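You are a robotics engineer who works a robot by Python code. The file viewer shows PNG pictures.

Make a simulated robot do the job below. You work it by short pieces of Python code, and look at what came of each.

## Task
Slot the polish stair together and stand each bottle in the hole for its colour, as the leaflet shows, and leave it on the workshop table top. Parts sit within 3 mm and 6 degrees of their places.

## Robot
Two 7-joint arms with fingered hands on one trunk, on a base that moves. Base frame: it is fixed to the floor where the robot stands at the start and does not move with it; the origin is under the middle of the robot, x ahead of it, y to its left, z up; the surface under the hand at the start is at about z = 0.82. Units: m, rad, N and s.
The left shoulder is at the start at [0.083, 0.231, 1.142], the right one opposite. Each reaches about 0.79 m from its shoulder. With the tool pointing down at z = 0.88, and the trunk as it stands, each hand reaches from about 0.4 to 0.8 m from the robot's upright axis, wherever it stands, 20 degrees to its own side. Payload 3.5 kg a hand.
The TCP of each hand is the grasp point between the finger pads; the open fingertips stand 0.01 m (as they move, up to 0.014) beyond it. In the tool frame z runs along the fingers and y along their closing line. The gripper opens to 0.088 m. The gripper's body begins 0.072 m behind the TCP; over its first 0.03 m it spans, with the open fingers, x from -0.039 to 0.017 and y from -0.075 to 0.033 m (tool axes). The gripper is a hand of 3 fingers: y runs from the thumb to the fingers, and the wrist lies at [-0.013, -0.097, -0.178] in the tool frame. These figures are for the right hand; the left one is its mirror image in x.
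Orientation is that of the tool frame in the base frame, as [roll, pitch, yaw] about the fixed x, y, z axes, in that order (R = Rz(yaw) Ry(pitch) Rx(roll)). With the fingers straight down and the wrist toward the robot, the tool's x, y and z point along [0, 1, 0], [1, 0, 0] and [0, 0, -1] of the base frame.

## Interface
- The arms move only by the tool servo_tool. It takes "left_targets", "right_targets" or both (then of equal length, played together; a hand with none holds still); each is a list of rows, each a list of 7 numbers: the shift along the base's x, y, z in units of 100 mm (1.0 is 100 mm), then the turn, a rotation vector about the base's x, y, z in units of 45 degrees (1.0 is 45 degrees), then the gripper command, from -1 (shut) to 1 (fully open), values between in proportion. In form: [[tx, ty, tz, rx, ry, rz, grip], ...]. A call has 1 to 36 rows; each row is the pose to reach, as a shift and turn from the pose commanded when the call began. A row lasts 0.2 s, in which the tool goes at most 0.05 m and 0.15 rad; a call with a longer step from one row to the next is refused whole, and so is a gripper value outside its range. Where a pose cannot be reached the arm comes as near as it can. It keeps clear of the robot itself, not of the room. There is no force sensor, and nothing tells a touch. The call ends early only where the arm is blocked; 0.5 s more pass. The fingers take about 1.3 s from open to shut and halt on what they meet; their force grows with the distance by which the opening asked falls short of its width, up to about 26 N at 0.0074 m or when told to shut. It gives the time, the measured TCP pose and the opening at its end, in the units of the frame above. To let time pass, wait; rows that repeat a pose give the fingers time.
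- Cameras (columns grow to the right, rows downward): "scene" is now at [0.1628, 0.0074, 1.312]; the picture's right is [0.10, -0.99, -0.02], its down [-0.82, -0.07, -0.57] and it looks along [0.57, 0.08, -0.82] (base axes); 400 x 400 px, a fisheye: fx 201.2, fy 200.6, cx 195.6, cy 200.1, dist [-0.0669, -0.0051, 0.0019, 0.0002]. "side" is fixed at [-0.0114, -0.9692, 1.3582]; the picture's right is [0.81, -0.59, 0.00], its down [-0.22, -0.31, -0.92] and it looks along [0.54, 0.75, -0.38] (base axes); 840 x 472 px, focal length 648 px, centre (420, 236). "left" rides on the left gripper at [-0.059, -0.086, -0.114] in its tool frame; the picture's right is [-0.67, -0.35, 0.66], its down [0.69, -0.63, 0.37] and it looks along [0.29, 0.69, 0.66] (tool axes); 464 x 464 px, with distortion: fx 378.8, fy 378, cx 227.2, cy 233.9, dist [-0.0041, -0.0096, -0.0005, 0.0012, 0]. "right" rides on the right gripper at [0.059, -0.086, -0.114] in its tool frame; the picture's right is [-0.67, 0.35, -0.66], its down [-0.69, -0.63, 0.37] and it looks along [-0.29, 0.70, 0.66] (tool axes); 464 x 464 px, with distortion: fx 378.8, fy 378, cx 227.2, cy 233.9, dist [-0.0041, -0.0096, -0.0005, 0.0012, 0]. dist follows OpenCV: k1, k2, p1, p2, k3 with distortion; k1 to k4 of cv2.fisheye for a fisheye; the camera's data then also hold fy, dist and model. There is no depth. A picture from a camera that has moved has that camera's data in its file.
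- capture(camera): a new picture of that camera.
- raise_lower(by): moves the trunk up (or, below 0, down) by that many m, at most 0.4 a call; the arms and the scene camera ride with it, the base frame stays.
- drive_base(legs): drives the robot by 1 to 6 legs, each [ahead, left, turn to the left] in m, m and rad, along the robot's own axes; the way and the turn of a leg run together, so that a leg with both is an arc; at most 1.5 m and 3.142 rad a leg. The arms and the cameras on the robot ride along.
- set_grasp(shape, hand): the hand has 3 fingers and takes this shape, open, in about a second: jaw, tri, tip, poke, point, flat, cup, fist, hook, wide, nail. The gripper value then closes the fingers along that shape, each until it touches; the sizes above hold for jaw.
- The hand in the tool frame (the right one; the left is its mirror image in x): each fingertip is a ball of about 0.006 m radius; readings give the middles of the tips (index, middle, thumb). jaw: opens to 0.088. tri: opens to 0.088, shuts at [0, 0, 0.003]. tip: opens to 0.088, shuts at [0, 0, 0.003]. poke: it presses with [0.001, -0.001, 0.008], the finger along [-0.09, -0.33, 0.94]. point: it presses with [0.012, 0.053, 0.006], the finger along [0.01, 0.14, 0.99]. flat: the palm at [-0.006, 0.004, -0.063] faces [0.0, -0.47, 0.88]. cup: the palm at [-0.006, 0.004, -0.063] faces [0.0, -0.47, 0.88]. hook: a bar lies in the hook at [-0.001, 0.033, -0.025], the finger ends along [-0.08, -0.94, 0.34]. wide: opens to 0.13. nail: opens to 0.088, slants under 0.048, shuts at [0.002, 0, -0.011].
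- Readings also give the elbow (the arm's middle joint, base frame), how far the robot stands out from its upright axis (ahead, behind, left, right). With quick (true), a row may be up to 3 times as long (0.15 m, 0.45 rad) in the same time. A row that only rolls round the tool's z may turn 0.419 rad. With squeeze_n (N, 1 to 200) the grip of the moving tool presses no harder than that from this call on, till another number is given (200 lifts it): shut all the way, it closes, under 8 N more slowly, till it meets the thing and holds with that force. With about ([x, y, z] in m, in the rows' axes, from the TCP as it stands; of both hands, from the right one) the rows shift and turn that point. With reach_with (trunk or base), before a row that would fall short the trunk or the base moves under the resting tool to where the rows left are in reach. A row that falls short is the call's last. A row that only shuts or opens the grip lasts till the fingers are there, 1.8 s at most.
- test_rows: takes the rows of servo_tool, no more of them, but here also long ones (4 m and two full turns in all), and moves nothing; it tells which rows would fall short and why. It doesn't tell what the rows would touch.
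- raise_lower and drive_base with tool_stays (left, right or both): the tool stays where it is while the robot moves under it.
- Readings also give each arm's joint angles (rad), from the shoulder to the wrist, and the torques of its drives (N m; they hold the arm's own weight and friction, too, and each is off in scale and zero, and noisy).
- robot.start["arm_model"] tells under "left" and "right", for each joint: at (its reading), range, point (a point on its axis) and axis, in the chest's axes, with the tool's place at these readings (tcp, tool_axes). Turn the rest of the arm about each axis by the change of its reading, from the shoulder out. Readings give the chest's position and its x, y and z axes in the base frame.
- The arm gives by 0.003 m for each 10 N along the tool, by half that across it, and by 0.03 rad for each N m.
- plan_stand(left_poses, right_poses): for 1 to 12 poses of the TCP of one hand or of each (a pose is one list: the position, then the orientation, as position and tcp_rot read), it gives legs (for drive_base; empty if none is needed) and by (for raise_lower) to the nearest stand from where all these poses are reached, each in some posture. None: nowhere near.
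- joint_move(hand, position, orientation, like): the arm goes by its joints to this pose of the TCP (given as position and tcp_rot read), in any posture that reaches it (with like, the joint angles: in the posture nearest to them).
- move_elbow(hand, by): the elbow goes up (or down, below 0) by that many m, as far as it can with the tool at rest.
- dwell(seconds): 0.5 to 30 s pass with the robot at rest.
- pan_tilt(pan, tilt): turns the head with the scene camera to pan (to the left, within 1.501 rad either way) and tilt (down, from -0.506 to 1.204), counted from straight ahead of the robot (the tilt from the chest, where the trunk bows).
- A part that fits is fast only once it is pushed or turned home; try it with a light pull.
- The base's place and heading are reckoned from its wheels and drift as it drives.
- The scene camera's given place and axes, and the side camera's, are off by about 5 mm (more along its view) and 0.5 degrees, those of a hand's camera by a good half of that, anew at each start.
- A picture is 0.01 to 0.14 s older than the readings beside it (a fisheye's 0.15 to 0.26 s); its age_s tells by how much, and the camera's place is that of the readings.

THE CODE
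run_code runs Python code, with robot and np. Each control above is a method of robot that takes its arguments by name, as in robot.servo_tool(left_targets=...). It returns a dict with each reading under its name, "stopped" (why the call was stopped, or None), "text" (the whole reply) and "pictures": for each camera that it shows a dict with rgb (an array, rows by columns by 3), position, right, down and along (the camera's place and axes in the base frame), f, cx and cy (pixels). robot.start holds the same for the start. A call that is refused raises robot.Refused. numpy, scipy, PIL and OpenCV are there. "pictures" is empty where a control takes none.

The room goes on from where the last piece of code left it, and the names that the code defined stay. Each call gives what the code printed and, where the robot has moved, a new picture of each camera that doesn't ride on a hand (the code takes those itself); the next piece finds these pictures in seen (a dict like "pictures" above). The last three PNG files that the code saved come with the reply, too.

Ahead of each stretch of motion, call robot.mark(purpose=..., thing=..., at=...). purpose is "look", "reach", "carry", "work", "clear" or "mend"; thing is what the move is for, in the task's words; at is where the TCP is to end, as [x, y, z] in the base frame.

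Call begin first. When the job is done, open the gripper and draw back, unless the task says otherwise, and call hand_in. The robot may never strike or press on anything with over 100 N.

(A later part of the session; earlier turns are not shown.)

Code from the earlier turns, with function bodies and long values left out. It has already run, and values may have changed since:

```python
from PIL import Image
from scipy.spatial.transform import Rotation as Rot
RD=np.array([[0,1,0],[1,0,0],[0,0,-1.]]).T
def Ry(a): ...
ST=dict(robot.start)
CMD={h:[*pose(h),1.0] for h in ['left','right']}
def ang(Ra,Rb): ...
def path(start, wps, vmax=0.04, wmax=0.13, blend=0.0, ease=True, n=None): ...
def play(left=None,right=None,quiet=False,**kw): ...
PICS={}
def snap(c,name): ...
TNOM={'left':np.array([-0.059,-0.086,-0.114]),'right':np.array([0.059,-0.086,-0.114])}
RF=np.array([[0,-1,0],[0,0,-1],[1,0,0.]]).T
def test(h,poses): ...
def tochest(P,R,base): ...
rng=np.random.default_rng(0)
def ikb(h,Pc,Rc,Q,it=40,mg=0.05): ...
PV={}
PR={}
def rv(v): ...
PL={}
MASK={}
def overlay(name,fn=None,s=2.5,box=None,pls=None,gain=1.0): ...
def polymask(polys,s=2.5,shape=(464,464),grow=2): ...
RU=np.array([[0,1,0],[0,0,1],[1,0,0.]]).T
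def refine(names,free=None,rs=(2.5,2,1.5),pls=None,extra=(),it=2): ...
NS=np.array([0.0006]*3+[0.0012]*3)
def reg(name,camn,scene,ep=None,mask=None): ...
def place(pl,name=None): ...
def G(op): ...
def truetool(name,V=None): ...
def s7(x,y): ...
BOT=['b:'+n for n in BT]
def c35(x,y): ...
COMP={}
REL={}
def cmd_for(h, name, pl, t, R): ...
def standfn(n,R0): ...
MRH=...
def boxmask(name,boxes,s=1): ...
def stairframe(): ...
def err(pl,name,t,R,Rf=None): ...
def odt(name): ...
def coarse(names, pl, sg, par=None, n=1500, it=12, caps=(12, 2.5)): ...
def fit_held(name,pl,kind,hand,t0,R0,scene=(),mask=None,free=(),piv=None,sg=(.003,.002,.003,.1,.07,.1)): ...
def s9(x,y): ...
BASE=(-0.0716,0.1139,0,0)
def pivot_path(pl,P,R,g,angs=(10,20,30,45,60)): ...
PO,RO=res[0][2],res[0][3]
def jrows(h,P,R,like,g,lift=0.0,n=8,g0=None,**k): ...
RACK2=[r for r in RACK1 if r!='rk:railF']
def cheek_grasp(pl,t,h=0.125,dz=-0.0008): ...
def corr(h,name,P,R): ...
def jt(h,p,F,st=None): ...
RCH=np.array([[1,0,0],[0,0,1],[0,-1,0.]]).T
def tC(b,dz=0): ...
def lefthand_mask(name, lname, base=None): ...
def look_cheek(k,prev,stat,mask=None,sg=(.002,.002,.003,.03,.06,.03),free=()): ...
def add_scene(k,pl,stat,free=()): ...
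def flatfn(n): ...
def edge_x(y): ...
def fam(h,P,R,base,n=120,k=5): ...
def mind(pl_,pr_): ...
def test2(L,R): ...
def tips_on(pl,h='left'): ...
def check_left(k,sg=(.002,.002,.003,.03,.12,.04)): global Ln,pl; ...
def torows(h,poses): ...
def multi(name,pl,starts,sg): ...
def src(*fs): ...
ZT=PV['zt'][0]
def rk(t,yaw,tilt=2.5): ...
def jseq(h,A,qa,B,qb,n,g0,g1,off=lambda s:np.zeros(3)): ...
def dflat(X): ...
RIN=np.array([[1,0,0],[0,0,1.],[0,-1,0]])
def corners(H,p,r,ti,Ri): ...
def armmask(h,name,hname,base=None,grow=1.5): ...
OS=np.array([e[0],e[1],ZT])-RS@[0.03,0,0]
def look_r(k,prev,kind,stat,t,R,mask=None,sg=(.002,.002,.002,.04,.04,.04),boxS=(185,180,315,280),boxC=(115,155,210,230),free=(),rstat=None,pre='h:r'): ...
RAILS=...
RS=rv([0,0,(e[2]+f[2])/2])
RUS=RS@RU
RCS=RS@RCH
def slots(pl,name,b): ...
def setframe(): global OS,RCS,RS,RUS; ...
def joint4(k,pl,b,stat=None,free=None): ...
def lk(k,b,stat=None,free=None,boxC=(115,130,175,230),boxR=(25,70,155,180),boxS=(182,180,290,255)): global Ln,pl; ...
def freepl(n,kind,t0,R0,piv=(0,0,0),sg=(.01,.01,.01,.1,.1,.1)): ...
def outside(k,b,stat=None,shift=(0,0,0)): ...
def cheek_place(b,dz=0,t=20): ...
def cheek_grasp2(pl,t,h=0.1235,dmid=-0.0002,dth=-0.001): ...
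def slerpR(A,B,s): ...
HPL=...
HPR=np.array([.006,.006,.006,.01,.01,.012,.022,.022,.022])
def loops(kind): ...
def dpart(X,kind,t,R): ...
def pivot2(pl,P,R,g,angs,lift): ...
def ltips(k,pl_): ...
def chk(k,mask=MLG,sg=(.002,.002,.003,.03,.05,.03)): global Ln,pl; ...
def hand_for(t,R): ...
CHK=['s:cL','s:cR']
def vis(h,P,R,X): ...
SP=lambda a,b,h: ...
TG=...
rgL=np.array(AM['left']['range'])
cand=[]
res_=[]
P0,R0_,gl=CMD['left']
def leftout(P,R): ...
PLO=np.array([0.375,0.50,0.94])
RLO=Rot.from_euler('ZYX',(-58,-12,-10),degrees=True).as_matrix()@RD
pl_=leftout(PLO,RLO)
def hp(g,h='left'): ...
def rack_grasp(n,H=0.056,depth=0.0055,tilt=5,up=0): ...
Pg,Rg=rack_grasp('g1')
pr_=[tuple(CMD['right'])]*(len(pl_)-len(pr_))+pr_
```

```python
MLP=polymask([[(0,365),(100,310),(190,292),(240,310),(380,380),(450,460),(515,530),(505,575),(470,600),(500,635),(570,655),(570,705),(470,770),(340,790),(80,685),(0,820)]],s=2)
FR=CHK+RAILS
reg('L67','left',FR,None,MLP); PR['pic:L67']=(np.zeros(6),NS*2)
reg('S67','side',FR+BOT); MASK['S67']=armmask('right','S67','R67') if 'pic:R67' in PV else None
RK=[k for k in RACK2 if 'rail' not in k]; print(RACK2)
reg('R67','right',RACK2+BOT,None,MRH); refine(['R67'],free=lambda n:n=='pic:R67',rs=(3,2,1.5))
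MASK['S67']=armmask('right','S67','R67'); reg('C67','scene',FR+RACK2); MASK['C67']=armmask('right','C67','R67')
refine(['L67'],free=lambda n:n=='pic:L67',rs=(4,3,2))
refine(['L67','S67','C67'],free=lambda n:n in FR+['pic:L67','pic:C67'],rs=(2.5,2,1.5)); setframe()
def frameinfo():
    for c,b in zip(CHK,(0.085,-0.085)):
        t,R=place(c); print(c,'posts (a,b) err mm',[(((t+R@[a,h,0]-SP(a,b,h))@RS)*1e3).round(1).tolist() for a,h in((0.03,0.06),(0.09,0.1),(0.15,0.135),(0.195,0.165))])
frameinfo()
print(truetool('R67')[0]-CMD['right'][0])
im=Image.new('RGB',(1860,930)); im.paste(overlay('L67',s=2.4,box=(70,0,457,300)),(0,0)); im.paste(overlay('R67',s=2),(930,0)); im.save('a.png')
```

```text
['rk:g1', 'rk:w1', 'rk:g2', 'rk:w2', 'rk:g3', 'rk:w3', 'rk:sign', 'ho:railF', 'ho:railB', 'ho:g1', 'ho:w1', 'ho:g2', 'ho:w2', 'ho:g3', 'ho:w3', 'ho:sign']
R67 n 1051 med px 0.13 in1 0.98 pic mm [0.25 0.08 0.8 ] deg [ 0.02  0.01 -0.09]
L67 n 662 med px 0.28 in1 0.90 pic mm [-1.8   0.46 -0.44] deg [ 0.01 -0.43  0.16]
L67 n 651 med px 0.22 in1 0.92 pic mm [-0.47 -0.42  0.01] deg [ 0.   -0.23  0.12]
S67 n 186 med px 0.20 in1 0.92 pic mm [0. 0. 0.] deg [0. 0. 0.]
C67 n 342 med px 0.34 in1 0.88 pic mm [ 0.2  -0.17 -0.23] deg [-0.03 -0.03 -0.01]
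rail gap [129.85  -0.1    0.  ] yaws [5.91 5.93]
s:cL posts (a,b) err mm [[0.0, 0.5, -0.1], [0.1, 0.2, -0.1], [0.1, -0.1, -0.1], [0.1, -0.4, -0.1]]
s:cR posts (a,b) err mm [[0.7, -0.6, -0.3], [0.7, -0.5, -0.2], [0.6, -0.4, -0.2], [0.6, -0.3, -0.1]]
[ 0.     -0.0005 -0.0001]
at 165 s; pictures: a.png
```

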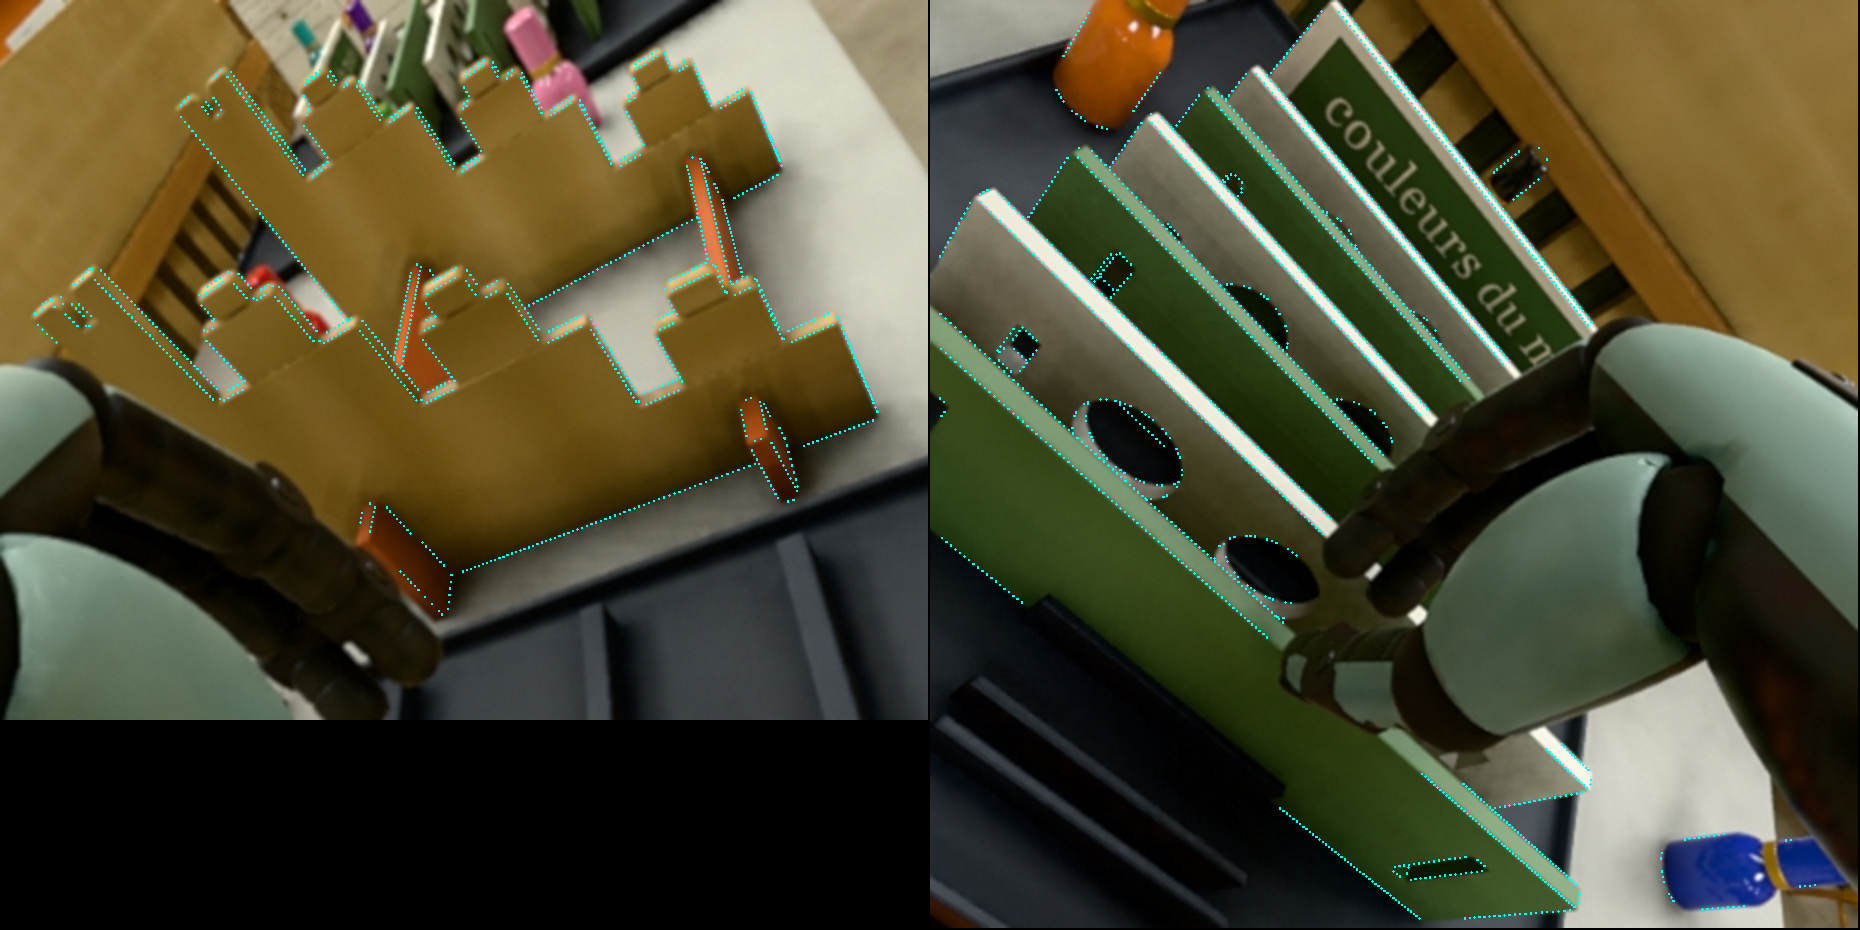

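```python
def setframe2():
    global RS,OS,RUS,RCS,RFS
    (tl,Rl),(tr,Rr)=place('s:cL'),place('s:cR')
    A=np.array([[a,b] for b in(0.085,-0.085) for a in(0.03,0.09,0.15)]); X=np.array([(t+R@[a,0.1,0])[:2] for t,R in((tl,Rl),(tr,Rr)) for a in(0.03,0.09,0.15)])
    # the shelves span left to right, so the yaw comes from the line between the cheeks
    d=X[:3].mean(0)-X[3:].mean(0); RS=rv([0,0,np.arctan2(-d[0],d[1])]); OS=np.r_[X.mean(0),ZT]-RS@[0.09,0,0]
    RUS=RS@RU; RCS=RS@RCH; RFS=RS@RF@RIN; print('frame',OS,np.degrees(np.arctan2(RS[1,0],RS[0,0])).round(2),'spacing',(np.linalg.norm(d)*1e3).round(2))
setframe2(); frameinfo()
Pc,Rc=corr('right','R67',Pg,Rg)
pr_=path(CMD['right'],[(Pc+[0,0,0.008],Rc,G(0.013),0.014),(Pc,Rc,G(0.013),0.007)])+[(Pc,Rc,G(0.0032))]
robot.mark(purpose='reach',thing='green shelf',at=[float(x) for x in Pc])
play(right=pr_,squeeze_n=200)
def inhand(k,kind,t0,R0,sg=(.002,.002,.002,.06,.05,.06),mask=None,scene=()):
    Rn,p='R%d'%k,'h:r%d'%k; snap('right',Rn); fit_held(Rn,p,kind,'right',t0,R0,list(scene),MRH if mask is None else mask,sg=sg); tips_on(p,'right')
    t,R=REL[p](PV); print('in hand mm',(t*1e3).round(1),'deg about tool xyz',np.degrees(Rot.from_matrix(R@RIN.T).as_rotvec()).round(2),ST['right_fingertips']); overlay(Rn,'a.png',s=2); return Rn,p
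t,R=place('rk:g1'); Rn,plr=inhand(68,'green',Rg.T@(t-Pg),Rg.T@R)
```

```text
frame [0.3306 0.2404 0.8212] 6.13 spacing 170.67
s:cL posts (a,b) err mm [[-0.0, 0.9, -0.1], [-0.0, 0.3, -0.1], [0.0, -0.2, -0.1], [0.0, -0.6, -0.1]]
s:cR posts (a,b) err mm [[0.0, -0.2, -0.3], [0.0, -0.3, -0.2], [-0.0, -0.4, -0.2], [-0.1, -0.5, -0.1]]
right pos [ 0.4562 -0.2189  0.8774] err mm [-1.1 -0.8  0.7] rot err deg [0.02 0.04 0.19] open 0.0025 q [0.431, 0.901, -0.04, 1.974, 1.227, -1.562, 0.813]
t 167.0
coarse 0.15
R68 n 301 med px 0.20 in1 1.00 pic mm [0. 0. 0.] deg [0. 0. 0.]
h:r68 mm [0.59 0.17 0.73] deg [-0.18 -0.25 -0.8 ]
tips in part frame [[4.5, 48.0, 7.2], [-9.1, 48.6, 8.6], [0.5, 47.3, -8.4]]
in hand mm [-0.2 -3.6 51.1] deg about tool xyz [ 4.82 -0.28 -0.79] [[0.0047, 0.0076, 0.0039], [-0.0089, 0.0092, 0.0033], [0.0005, -0.008, 0.0032]]
at 167 s; pictures: scene, side, a.png
```

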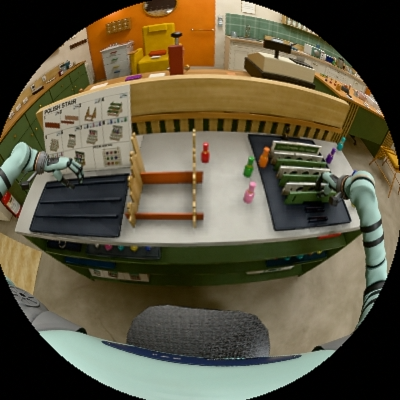

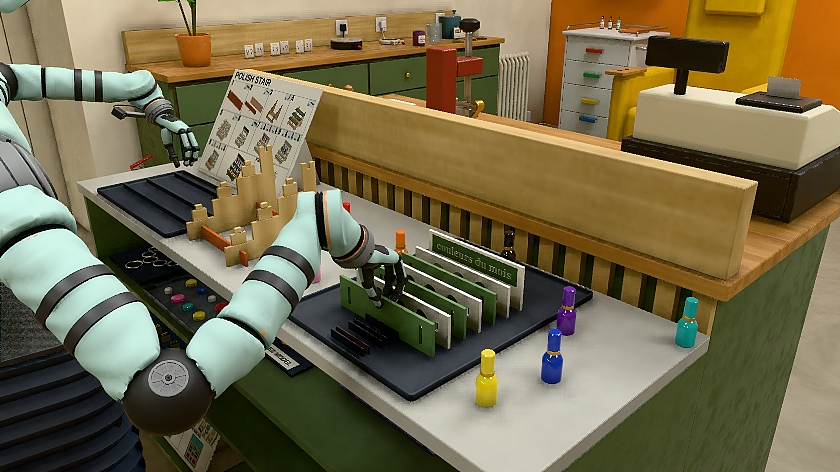

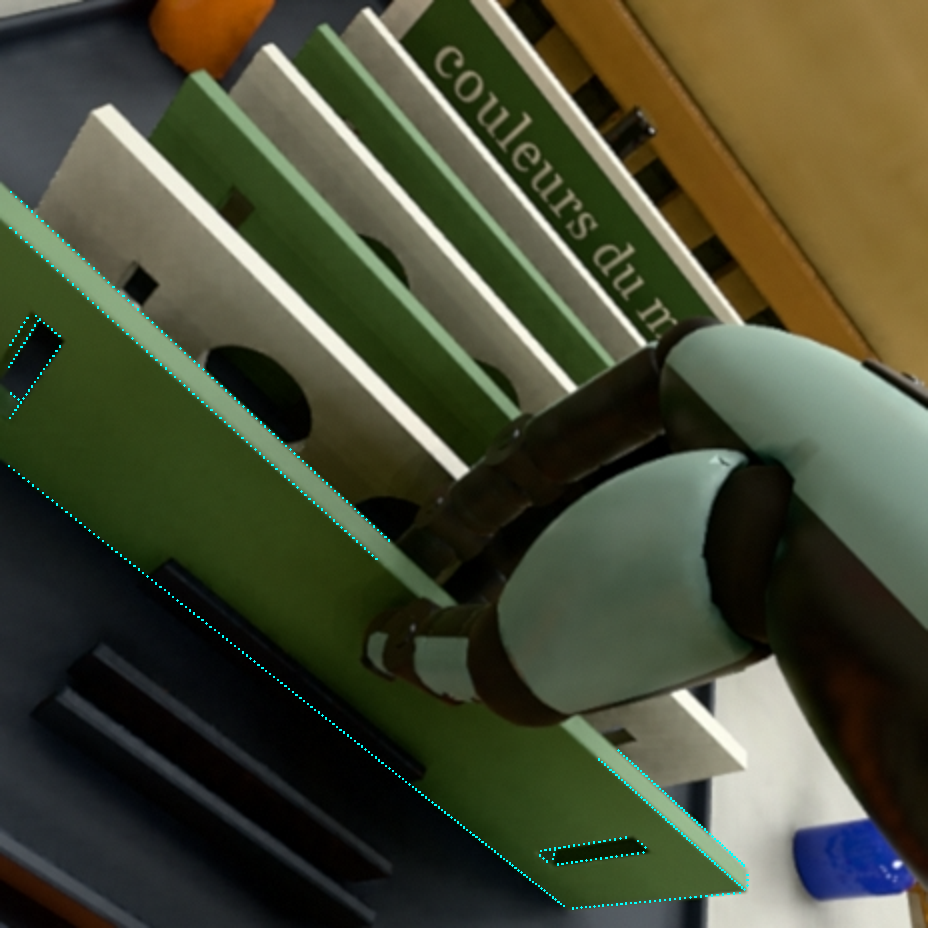

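```python
for k in (3,4,5,6,7,8,9,10,11,12,29,30,31,33,35,36,37,39,40,41,42,43,68):
    n='R%d'%k
    if n in PICS: st=PICS[n]['st']; f=np.array(st['right_fingertips']); print(n,st['time'],st['right_position'],st['right_opening'],(f*1e3).round(1).tolist(),'gap',round((f[:2,1].mean()-f[2,1])*1e3,1))
snap('right','R68b'); A=PICS['R68']['rgb'].astype(float); B=PICS['R68b']['rgb'].astype(float); print(np.abs(A-B).mean())
im=Image.new('RGB',(1800,600))
for i,n in enumerate(('R35','R41','R68b')): im.paste(Image.fromarray((255*(PICS[n]['rgb']/255.)**0.5).astype(np.uint8)).crop((160,230,310,380)).resize((600,600),Image.BICUBIC),(600*i,0))
im.save('a.png')
```

```text
R3 12.7 [0.4271, -0.2231, 0.9008] 0.023 [[5.9, 13.0, 2.0], [-8.8, 16.1, 2.5], [0.4, -14.8, 2.3]] gap 29.4
R4 15.0 [0.4221, -0.221, 0.8711] 0.0 [[4.7, 7.0, 3.9], [-9.2, 6.5, 3.5], [0.7, -9.2, 2.0]] gap 16.0
R5 20.0 [0.494, 0.2498, 0.8868] 0.0 [[4.1, 6.1, 3.4], [-8.6, 5.9, 2.3], [0.0, -6.0, 1.4]] gap 12.0
R6 21.6 [0.4914, 0.2541, 0.8651] 0.0 [[4.1, 6.1, 3.4], [-12.5, 5.1, 3.4], [-1.1, -5.5, 2.7]] gap 11.1
R7 24.8 [0.4574, 0.2349, 0.9487] 0.0183 [[4.5, 15.2, 3.2], [-9.4, 15.8, 3.2], [0.0, -15.1, 3.5]] gap 30.6
R8 30.6 [0.3891, -0.2256, 0.8513] 0.0025 [[3.9, 6.4, 2.6], [-9.3, 5.6, 4.4], [0.1, -7.7, 2.2]] gap 13.7
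R9 34.7 [0.3635, 0.2432, 0.8547] 0.0034 [[5.5, 5.5, 3.8], [-9.4, 5.6, 3.1], [1.7, -8.2, 1.9]] gap 13.8
R10 35.9 [0.3636, 0.2427, 0.8503] 0.0031 [[5.5, 5.5, 3.8], [-8.9, 5.0, 4.0], [1.7, -8.2, 1.9]] gap 13.4
R11 37.0 [0.3631, 0.2426, 0.8449] 0.0031 [[5.5, 5.5, 3.8], [-8.9, 5.0, 4.0], [1.7, -8.2, 1.9]] gap 13.4
R12 40.7 [0.3491, 0.2178, 0.9278] 0.0186 [[5.2, 16.0, 3.4], [-9.5, 15.9, 3.0], [-0.3, -16.1, 2.8]] gap 32.0
R29 79.4 [0.3638, 0.2412, 0.8424] 0.0211 [[4.7, 16.0, 2.5], [-9.0, 16.3, 2.7], [-0.1, -17.3, 1.6]] gap 33.4
R30 83.2 [0.5032, 0.2522, 0.8551] 0.0 [[1.2, 6.0, 3.3], [-9.3, 2.2, 1.7], [6.2, -7.3, 2.6]] gap 11.4
R31 84.2 [0.5033, 0.2521, 0.8551] 0.0036 [[1.2, 8.0, 2.8], [-8.7, 4.4, 2.0], [6.0, -8.3, 3.3]] gap 14.5
R33 86.9 [0.523, 0.2484, 0.8426] 0.0033 [[1.2, 8.0, 2.8], [-9.8, 2.5, 1.4], [6.3, -7.0, 2.4]] gap 12.2
R35 89.8 [0.5266, 0.2528, 0.8417] 0.0068 [[4.4, 6.9, 2.0], [-9.8, 7.2, 2.0], [0.2, -6.2, 0.8]] gap 13.2
R36 92.7 [0.3332, 0.2331, 0.8439] 0.0051 [[5.0, 5.9, 3.2], [-9.0, 6.7, 2.5], [0.6, -7.5, 2.2]] gap 13.8
R37 95.0 [0.3606, 0.2448, 0.8416] 0.0054 [[4.7, 5.8, 3.1], [-9.0, 6.7, 2.5], [0.6, -7.5, 2.2]] gap 13.8
R39 102.9 [0.2758, 0.2277, 0.822] 0.0099 [[11.6, 7.1, 0.7], [-9.3, 8.1, 0.9], [2.5, -5.2, 0.5]] gap 12.8
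R40 104.5 [0.2965, 0.2286, 0.885] 0.0083 [[5.1, 8.4, 1.3], [-8.4, 9.1, 1.4], [0.0, -4.7, -0.4]] gap 13.4
R41 110.2 [0.4899, 0.2565, 0.8876] 0.0066 [[5.1, 8.4, 1.3], [-8.3, 7.8, 3.2], [1.3, -6.2, 0.6]] gap 14.3
R42 111.5 [0.4871, 0.2551, 0.8649] 0.0066 [[5.1, 8.4, 1.3], [-8.3, 7.8, 3.2], [1.3, -6.2, 0.6]] gap 14.3
R43 112.6 [0.4873, 0.2588, 0.8644] 0.0066 [[5.1, 8.4, 1.3], [-8.3, 7.8, 3.2], [1.3, -6.2, 0.6]] gap 14.3
R68 167.0 [0.4562, -0.2189, 0.8774] 0.0025 [[4.7, 7.6, 3.9], [-8.9, 9.2, 3.3], [0.5, -8.0, 3.2]] gap 16.4
7.495383100475625
at 167 s; pictures: a.png
```

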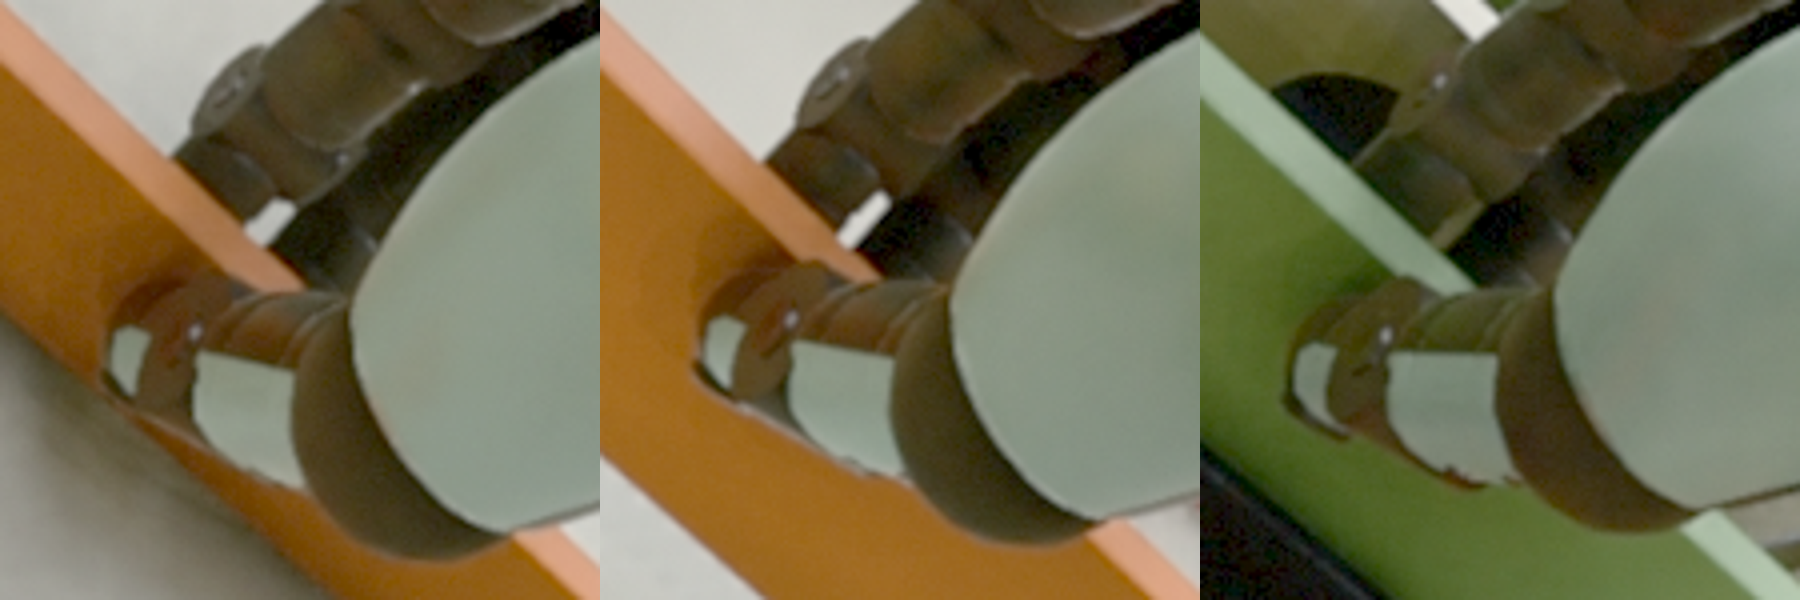

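```python
P0,R0_,_=CMD['right']
robot.mark(purpose='carry',thing='green shelf',at=[float(x) for x in P0+[0,0,0.035]])
play(right=[(P0,R0_,-1.0)]+[(P0+[0,0,d],R0_,-1.0) for d in(0.003,0.012,0.026,0.035)])
Rn,plr=inhand(69,'green',*REL[plr](PV))
```

```text
right pos [ 0.4565 -0.2188  0.9112] err mm [-0.8 -0.7 -0.5] rot err deg [0.02 0.04 0.08] open 0.0019 q [0.487, 0.963, -0.028, 1.998, 1.326, -1.637, 0.883]
t 168.7
coarse 0.1
R69 n 355 med px 0.19 in1 0.99 pic mm [0. 0. 0.] deg [0. 0. 0.]
h:r69 mm [-0.18  0.8  -0.68] deg [ 1.31 -0.81  1.2 ]
tips in part frame [[3.9, 48.4, 6.0], [-8.5, 47.9, 6.1], [0.5, 48.1, -6.7]]
in hand mm [-1.  -3.9 50.3] deg about tool xyz [ 6.14 -1.03  0.45] [[0.0037, 0.0072, 0.0029], [-0.0087, 0.0072, 0.0032], [0.0004, -0.0055, 0.0018]]
at 169 s; pictures: scene, side, a.png
```

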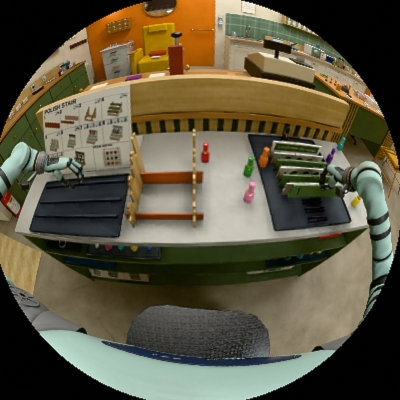

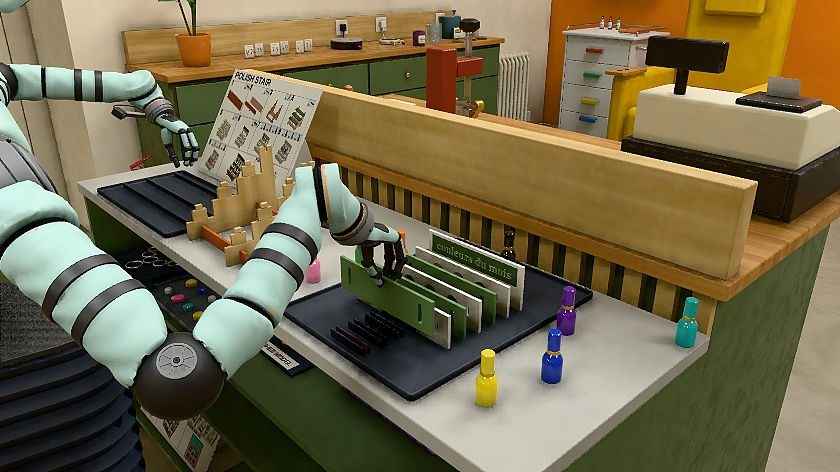

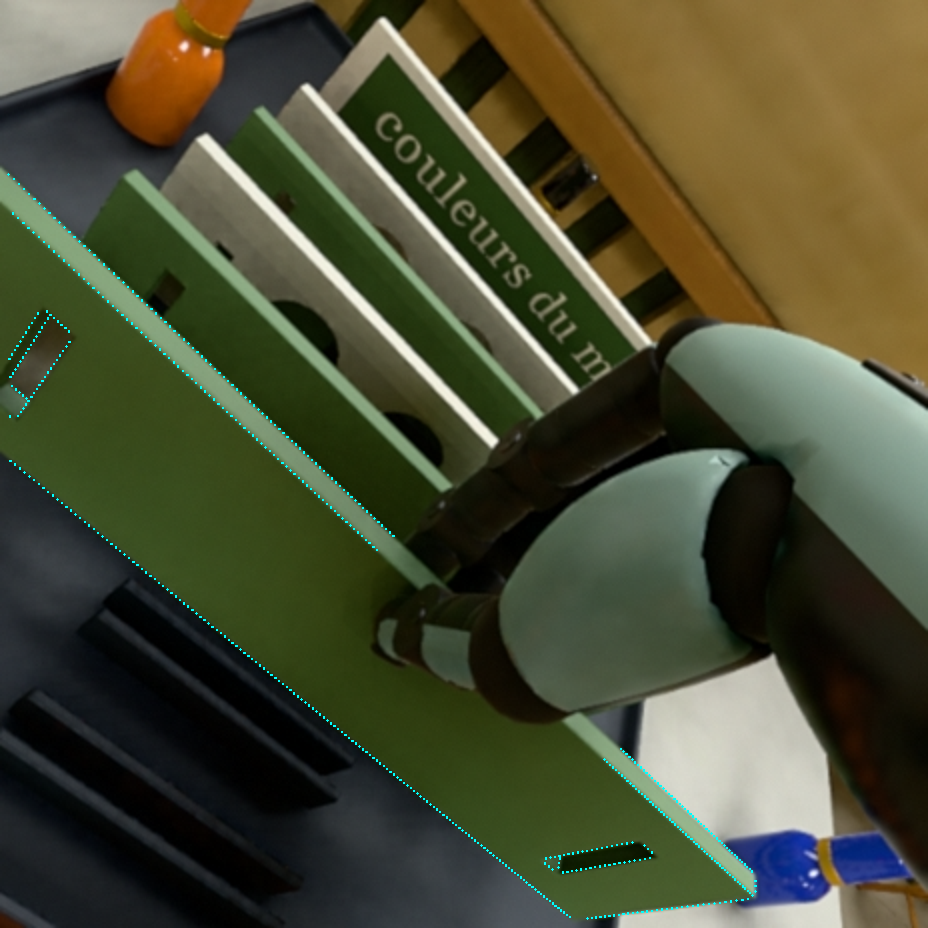

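```python
HH={'green':0.056,'white':0.056,'sign':0.08,'railB':0.05,'railF':0.028}
def platepts(kind):
    H=HH[kind]; return np.array([[x,y,0] for x in np.linspace(-.11,.11,23) for y in(0,H/2,H)])
OBST=FR+['rk:w1','rk:g2','rk:w2','rk:g3','rk:w3','rk:sign']; OBOT=list(BOT)
def dscene(X,obst=None,bots=None,who=False):
    ds={'table':np.where(X[:,0]>edge_x(X[:,1])-0.003,X[:,2]-ZT,np.hypot(edge_x(X[:,1])-X[:,0],np.maximum(0,X[:,2]-ZT)))}
    for o in (OBST if obst is None else obst): ds[o]=dpart(X,PL[o][0],*place(o))
    for b in (OBOT if bots is None else bots):
        t=place(b)[0]; r=np.linalg.norm((X-t)[:,:2],axis=1); z=X[:,2]-t[2]
        ds[b]=np.minimum(np.hypot(np.maximum(0,r-0.014),np.maximum(0,z-0.045)),np.hypot(np.maximum(0,r-0.0085),np.maximum(0,z-0.077)))
    return ds
def clear(poses,kind=None,rel=None,h='right',pts=None,**kw):
    out=[]
    for p,r,g in poses:
        X=p+hp(g,h)@r.T; rad=HPR.copy()
        if kind: ti,Ri=rel; Q=platepts(kind) if pts is None else pts; X=np.r_[X,p+r@ti+Q@(r@Ri).T]; rad=np.r_[rad,np.full(len(Q),0.003)]
        ds={k:(v-rad) for k,v in dscene(X,**kw).items()}; k=min(ds,key=lambda k:ds[k].min()); out.append('%d%s%s'%(ds[k].min()*1e3,'h' if ds[k].argmin()<len(HPR) else 'p',k[-5:]))
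    print(' '.join(out))
def shelf_t(i,kind='green',da=0,db=0,dz=0):
    h=0.040+0.036*i+(0.0231 if kind=='white' else 0)+0.003
    return SP(0.03+0.06*i+0.028+da,db,h+dz)
def handfor(p,t,R): ti,Ri=REL[p](PV); Rh=R@Ri.T; return t-Rh@ti,Rh
QRF=[1.77,-0.03,-1.79,1.72,1.28,-1.99,-0.23]
Ph,Rh=handfor(plr,shelf_t(2,da=-0.008,dz=0.044),RFS); print(Ph,np.degrees(Rot.from_matrix(Rh@(RS@RF).T).as_rotvec()))
fam('right',Ph,Rh,BASE,n=200,k=6)
P0,R0_,g=CMD['right']
Pa=P0+[-0.012,0,0.04]; Pb=Ph+RS@[-0.025,-0.01,0.028]
wp,qa,qb=jseq('right',(Pa,R0_),ST['right_joint angles'],(Pb,Rh),[1.5,0.0,-1.3,1.7,1.2,-2.0,-0.2],10,g,g,off=lambda s:np.array([-0.02*np.sin(np.pi*s),0,0.06*np.sin(np.pi*s)]))
print(qa.round(2),qb.round(2))
pr_=path(CMD['right'],[(Pa,R0_,g)]+wp+[(Ph,Rh,g,0.018)],wmax=0.14,blend=0.6); pr_+=[pr_[-1]]; print(len(pr_)); print([p.round(2).tolist() for p,_,_ in pr_[::3]])
clear(pr_,'green',REL[plr](PV)); r=test('right',pr_)
```

```text
[0.4495 0.253  0.9817] [-1.0981  6.0619 -1.0335]
    [ 1.03 -0.34 -0.61  1.52  0.43 -2.2  -1.59] m 0.06 elbow [ 0.26 -0.08  0.94] wrist [0.35 0.14 1.1 ]
    [ 1.2  -0.16 -0.79  1.53  0.79 -2.29 -1.27] m 0.24 elbow [ 0.31 -0.11  0.97] wrist [0.35 0.14 1.1 ]
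    [ 1.36 -0.03 -0.95  1.54  1.03 -2.26 -1.08] m 0.37 elbow [ 0.34 -0.13  1.  ] wrist [0.35 0.14 1.1 ]
    [ 1.41  0.01 -1.01  1.54  1.09 -2.23 -1.02] m 0.41 elbow [ 0.35 -0.14  1.02] wrist [0.35 0.14 1.1 ]
    [ 1.62  0.12 -1.22  1.55  1.26 -2.06 -0.89] m 0.52 elbow [ 0.37 -0.15  1.08] wrist [0.35 0.14 1.1 ]
    [ 1.83  0.17 -1.44  1.55  1.38 -1.84 -0.82] m 0.57 elbow [ 0.37 -0.14  1.14] wrist [0.35 0.14 1.1 ]
[ 0.53  1.04  0.    2.04  1.45 -1.72  0.97] [ 1.7   0.18 -1.22  1.69  1.44 -2.18 -0.75]
29
[[0.45, -0.22, 0.92], [0.45, -0.17, 0.96], [0.46, -0.1, 0.98], [0.46, -0.03, 1.0], [0.46, 0.04, 1.01], [0.45, 0.09, 1.02], [0.45, 0.15, 1.02], [0.44, 0.2, 1.02], [0.43, 0.24, 1.01], [0.45, 0.25, 0.98]]
30prk:w1 39prk:w1 35prk:w1 36prk:w1 38prk:w1 41prk:w1 45prk:w1 53p:pink 46p:pink 39p:pink 34p:pink 33p:pink 33p:pink 35p:pink 37p:pink 37p:pink 40p:pink 37ps:cR 28ps:cR 26ps:cR 29ps:cR 29ps:cR 29ps:cR 32ps:cR 32ps:cL 21ps:cR 10ps:cR 7ps:cR 7ps:cR
every row is in reach
at 169 s; pictures: scene, side
```

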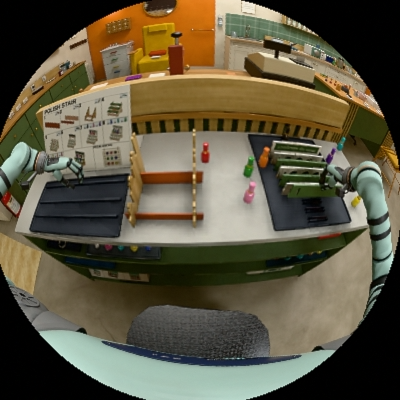

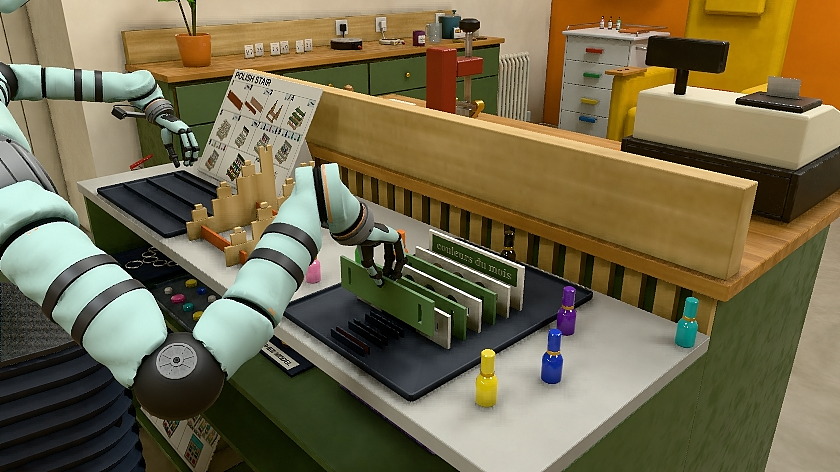

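```python
Ph,Rh=handfor(plr,shelf_t(2,da=-0.013,dz=0.046),RFS)
pr_=path(CMD['right'],[(Pa,R0_,g)]+wp+[(Ph,Rh,g,0.018)],wmax=0.14,blend=0.6); pr_+=[pr_[-1]]
robot.mark(purpose='carry',thing='green shelf',at=[float(x) for x in Ph])
play(right=pr_)
STAT=list(FR)
def lookp(k,kind,t,R,sg=(.002,.002,.002,.08,.05,.05),boxL=(70,0,457,260),boxS=(182,150,330,280),boxC=(118,125,218,230),free=(),useC=True):
    global Rn,plr
    Rn,Ln_,Sn,Cn,p='R%d'%k,'L%d'%k,'S%d'%k,'C%d'%k,'h:r%d'%k
    for c_,n in(('right',Rn),('left',Ln_),('side',Sn),('scene',Cn)): snap(c_,n)
    fit_held(Rn,p,kind,'right',*REL[plr](PV),[],MRH,sg=sg); plr=p
    reg(Rn,'right',[p]+STAT,None,MRH); PR['pic:'+Rn]=(np.zeros(6),NS*1.5)
    reg(Ln_,'left',[p]+STAT); COMP[Ln_]={'right':Rn}; PR['pic:'+Ln_]=(np.zeros(6),NS*2); PV['pic:'+Ln_][:]=PV['pic:L67']; MASK[Ln_]=armmask('right',Ln_,Rn,MLP)
    reg(Sn,'side',[p]+STAT); COMP[Sn]={'right':Rn}; MASK[Sn]=armmask('right',Sn,Rn)
    reg(Cn,'scene',[p]+STAT); COMP[Cn]={'right':Rn}; MASK[Cn]=armmask('right',Cn,Rn)
    refine([Ln_],free=lambda n:n=='pic:'+Ln_,rs=(3,2),pls=STAT)
    ns=[Rn,Ln_,Sn]+([Cn] if useC else [])
    refine(ns,free=lambda n:n in[p]+['pic:'+x for x in(Rn,Ln_,Cn)]+list(free),rs=(3,2,1.5))
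    tips_on(p,'right'); ti,Ri=REL[p](PV); print('in hand deg',np.degrees(Rot.from_matrix(Ri@RIN.T).as_rotvec()).round(2))
    t_,R_=place(p,Rn); c0=np.array([0,HH[kind]/2 if kind!='sign' else 0,0])
    for s,nm in((1,'left'),(-1,'right')):
        l=c0+[0.085*s*np.sign((R.T@RS[:,1])[0]),0,0]; print(nm,'slot off (a,b,h)',(((t_+R_@l)-(t+R@l))@RS*1e3).round(2))
    print('rot deg',(np.degrees(Rot.from_matrix(R_@R.T).as_rotvec())@RS).round(2))
    im=Image.new('RGB',(1860,1500)); im.paste(overlay(Rn,s=2),(0,0)); im.paste(overlay(Ln_,s=min(930/(boxL[2]-boxL[0]),900/(boxL[3]-boxL[1])),box=boxL),(930,0)); im.paste(overlay(Sn,s=min(930/(boxS[2]-boxS[0]),570/(boxS[3]-boxS[1])),box=boxS),(0,930)); im.paste(overlay(Cn,s=min(930/(boxC[2]-boxC[0]),800/(boxC[3]-boxC[1])),box=boxC),(930,700)); im.save('a.png')
lookp(70,'green',shelf_t(2),RFS)
```

```text
right pos [0.4439 0.2515 0.9827] err mm [-0.6 -1.  -1. ] rot err deg [0.19 0.25 0.03] open 0.0019 q [1.606, 0.115, -1.201, 1.585, 1.285, -2.115, -0.859]
t 175.5
coarse 0.15
R70 n 351 med px 0.23 in1 0.89 pic mm [0. 0. 0.] deg [0. 0. 0.]
h:r70 mm [0.07 0.08 0.2 ] deg [-0.5   0.96 -1.12]
L70 n 557 med px 0.22 in1 0.92 pic mm [ 0.15 -1.59  0.9 ] deg [ 0.07 -0.21  0.05]
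R70 n 770 med px 0.23 in1 0.92 pic mm [-0.62  1.68 -0.89] deg [-0.31  0.28 -0.17]
L70 n 652 med px 0.22 in1 0.94 pic mm [ 0.19 -1.55  1.05] deg [ 0.06 -0.22  0.06]
S70 n 239 med px 0.18 in1 0.93 pic mm [0. 0. 0.] deg [0. 0. 0.]
C70 n 54 med px 0.27 in1 0.91 pic mm [ 0.12 -0.11  0.02] deg [-0.01 -0.02 -0.01]
tips in part frame [[4.5, 49.0, 5.6], [-10.1, 48.9, 6.4], [-0.1, 48.8, -7.3]]
in hand deg [ 5.42 -0.69 -0.23]
left slot off (a,b,h) [-11.02  -0.7   44.55]
right slot off (a,b,h) [-12.59  -0.68  46.97]
rot deg [-0.81  0.95 -0.53]
at 175 s; pictures: scene, side, a.png
```

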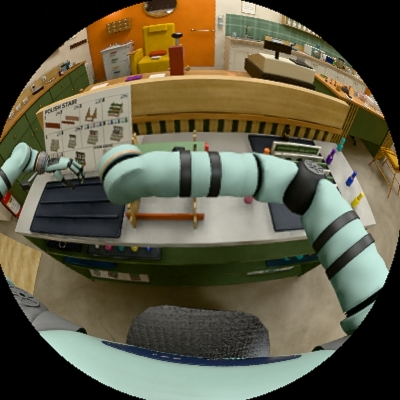

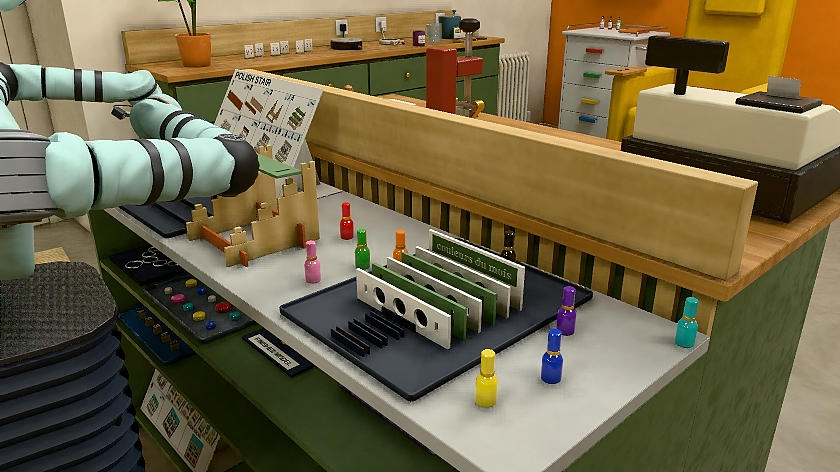

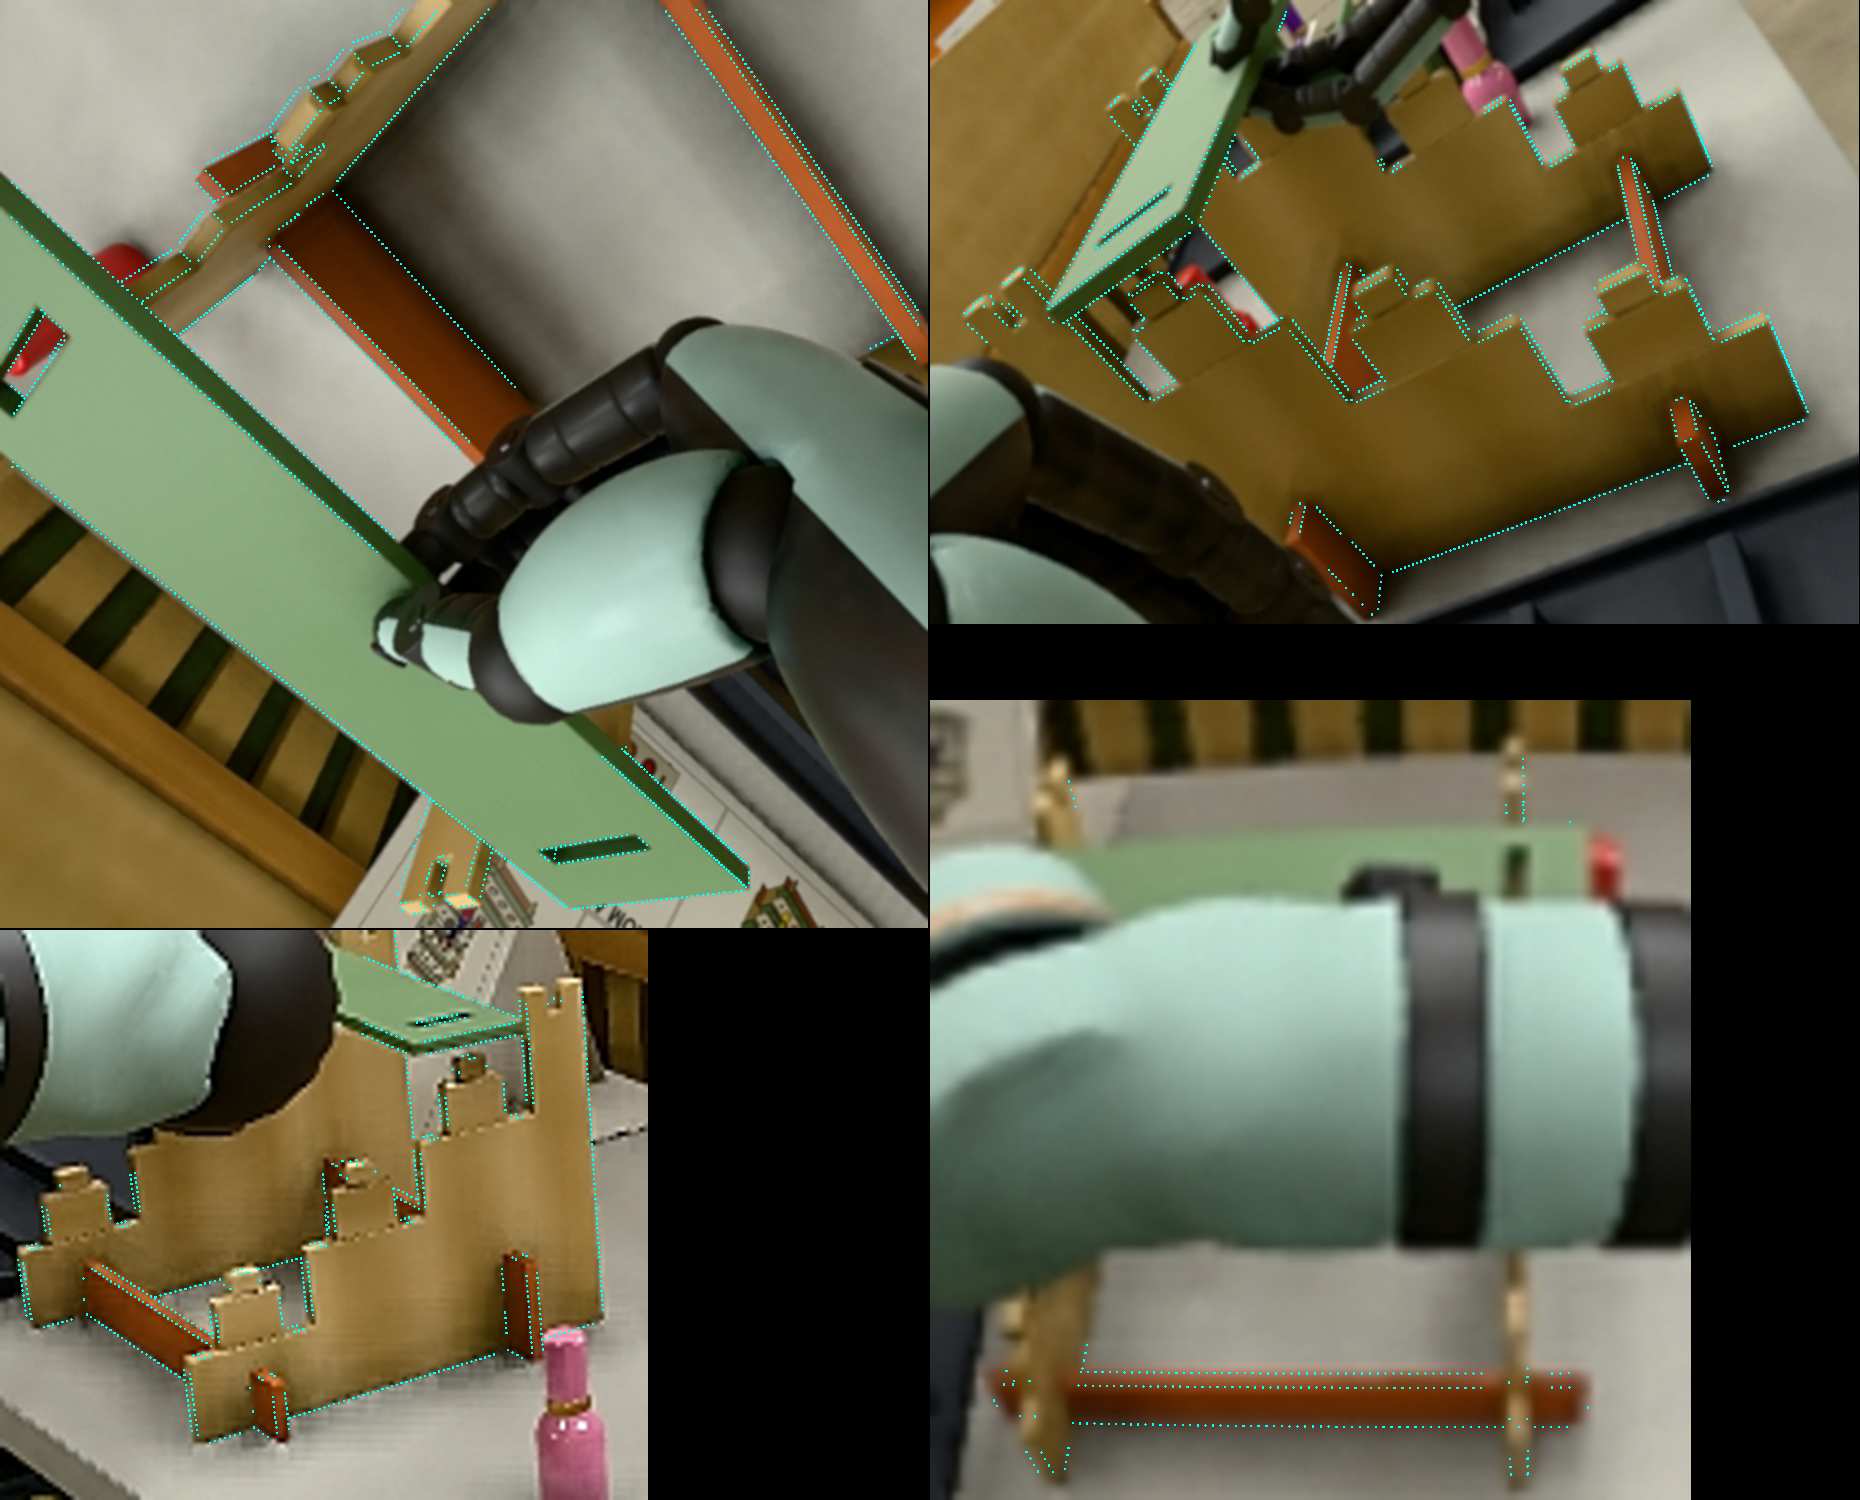

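```python
def goto(t,R,n=3,hold=1,via=None,purpose='carry',thing='green shelf'):
    Pt,Rt=cmd_for('right',Rn,plr,t,R); g=CMD['right'][2]
    pr_=path(CMD['right'],[(Pt,Rt,g)],n=n); pr_+=[pr_[-1]]*hold
    robot.mark(purpose=purpose,thing=thing,at=[float(x) for x in Pt]); print('move mm',((Pt-CMD['right'][0])@RS*1e3).round(2)); play(right=pr_)
goto(shelf_t(2,da=-0.001,dz=0.036),RFS,n=4)
lookp(71,'green',shelf_t(2),RFS)
```

```text
move mm [ 10.78   0.45 -10.15]
right pos [0.4552 0.2547 0.9736] err mm [0.  0.6 0.1] rot err deg [-0.24  0.29 -0.05] open 0.0014 q [1.59, 0.113, -1.22, 1.55, 1.21, -2.033, -0.913]
t 176.9
coarse 0.13
R71 n 345 med px 0.19 in1 1.00 pic mm [0. 0. 0.] deg [0. 0. 0.]
h:r71 mm [-0.65 -0.82 -0.45] deg [-2.27 -0.57  2.63]
L71 n 530 med px 0.20 in1 0.92 pic mm [ 0.27 -1.5   0.96] deg [ 0.05 -0.2   0.03]
R71 n 795 med px 0.25 in1 0.97 pic mm [-1.39 -0.44 -0.48] deg [ 0.2  -0.18 -0.03]
L71 n 629 med px 0.21 in1 0.96 pic mm [ 0.17 -1.73  0.85] deg [ 0.08 -0.21  0.01]
S71 n 234 med px 0.19 in1 0.93 pic mm [0. 0. 0.] deg [0. 0. 0.]
C71 n 61 med px 0.44 in1 0.93 pic mm [ 0.19 -0.31 -0.28] deg [-0.04 -0.02 -0.01]
tips in part frame [[5.8, 48.2, 6.3], [-10.5, 49.4, 6.8], [0.6, 48.5, -6.5]]
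in hand deg [ 3.14 -0.87  2.24]
left slot off (a,b,h) [-2.07 -0.29 39.91]
right slot off (a,b,h) [-1.17 -0.12 32.19]
rot deg [2.59 2.32 0.36]
at 177 s; pictures: scene, side, a.png
```

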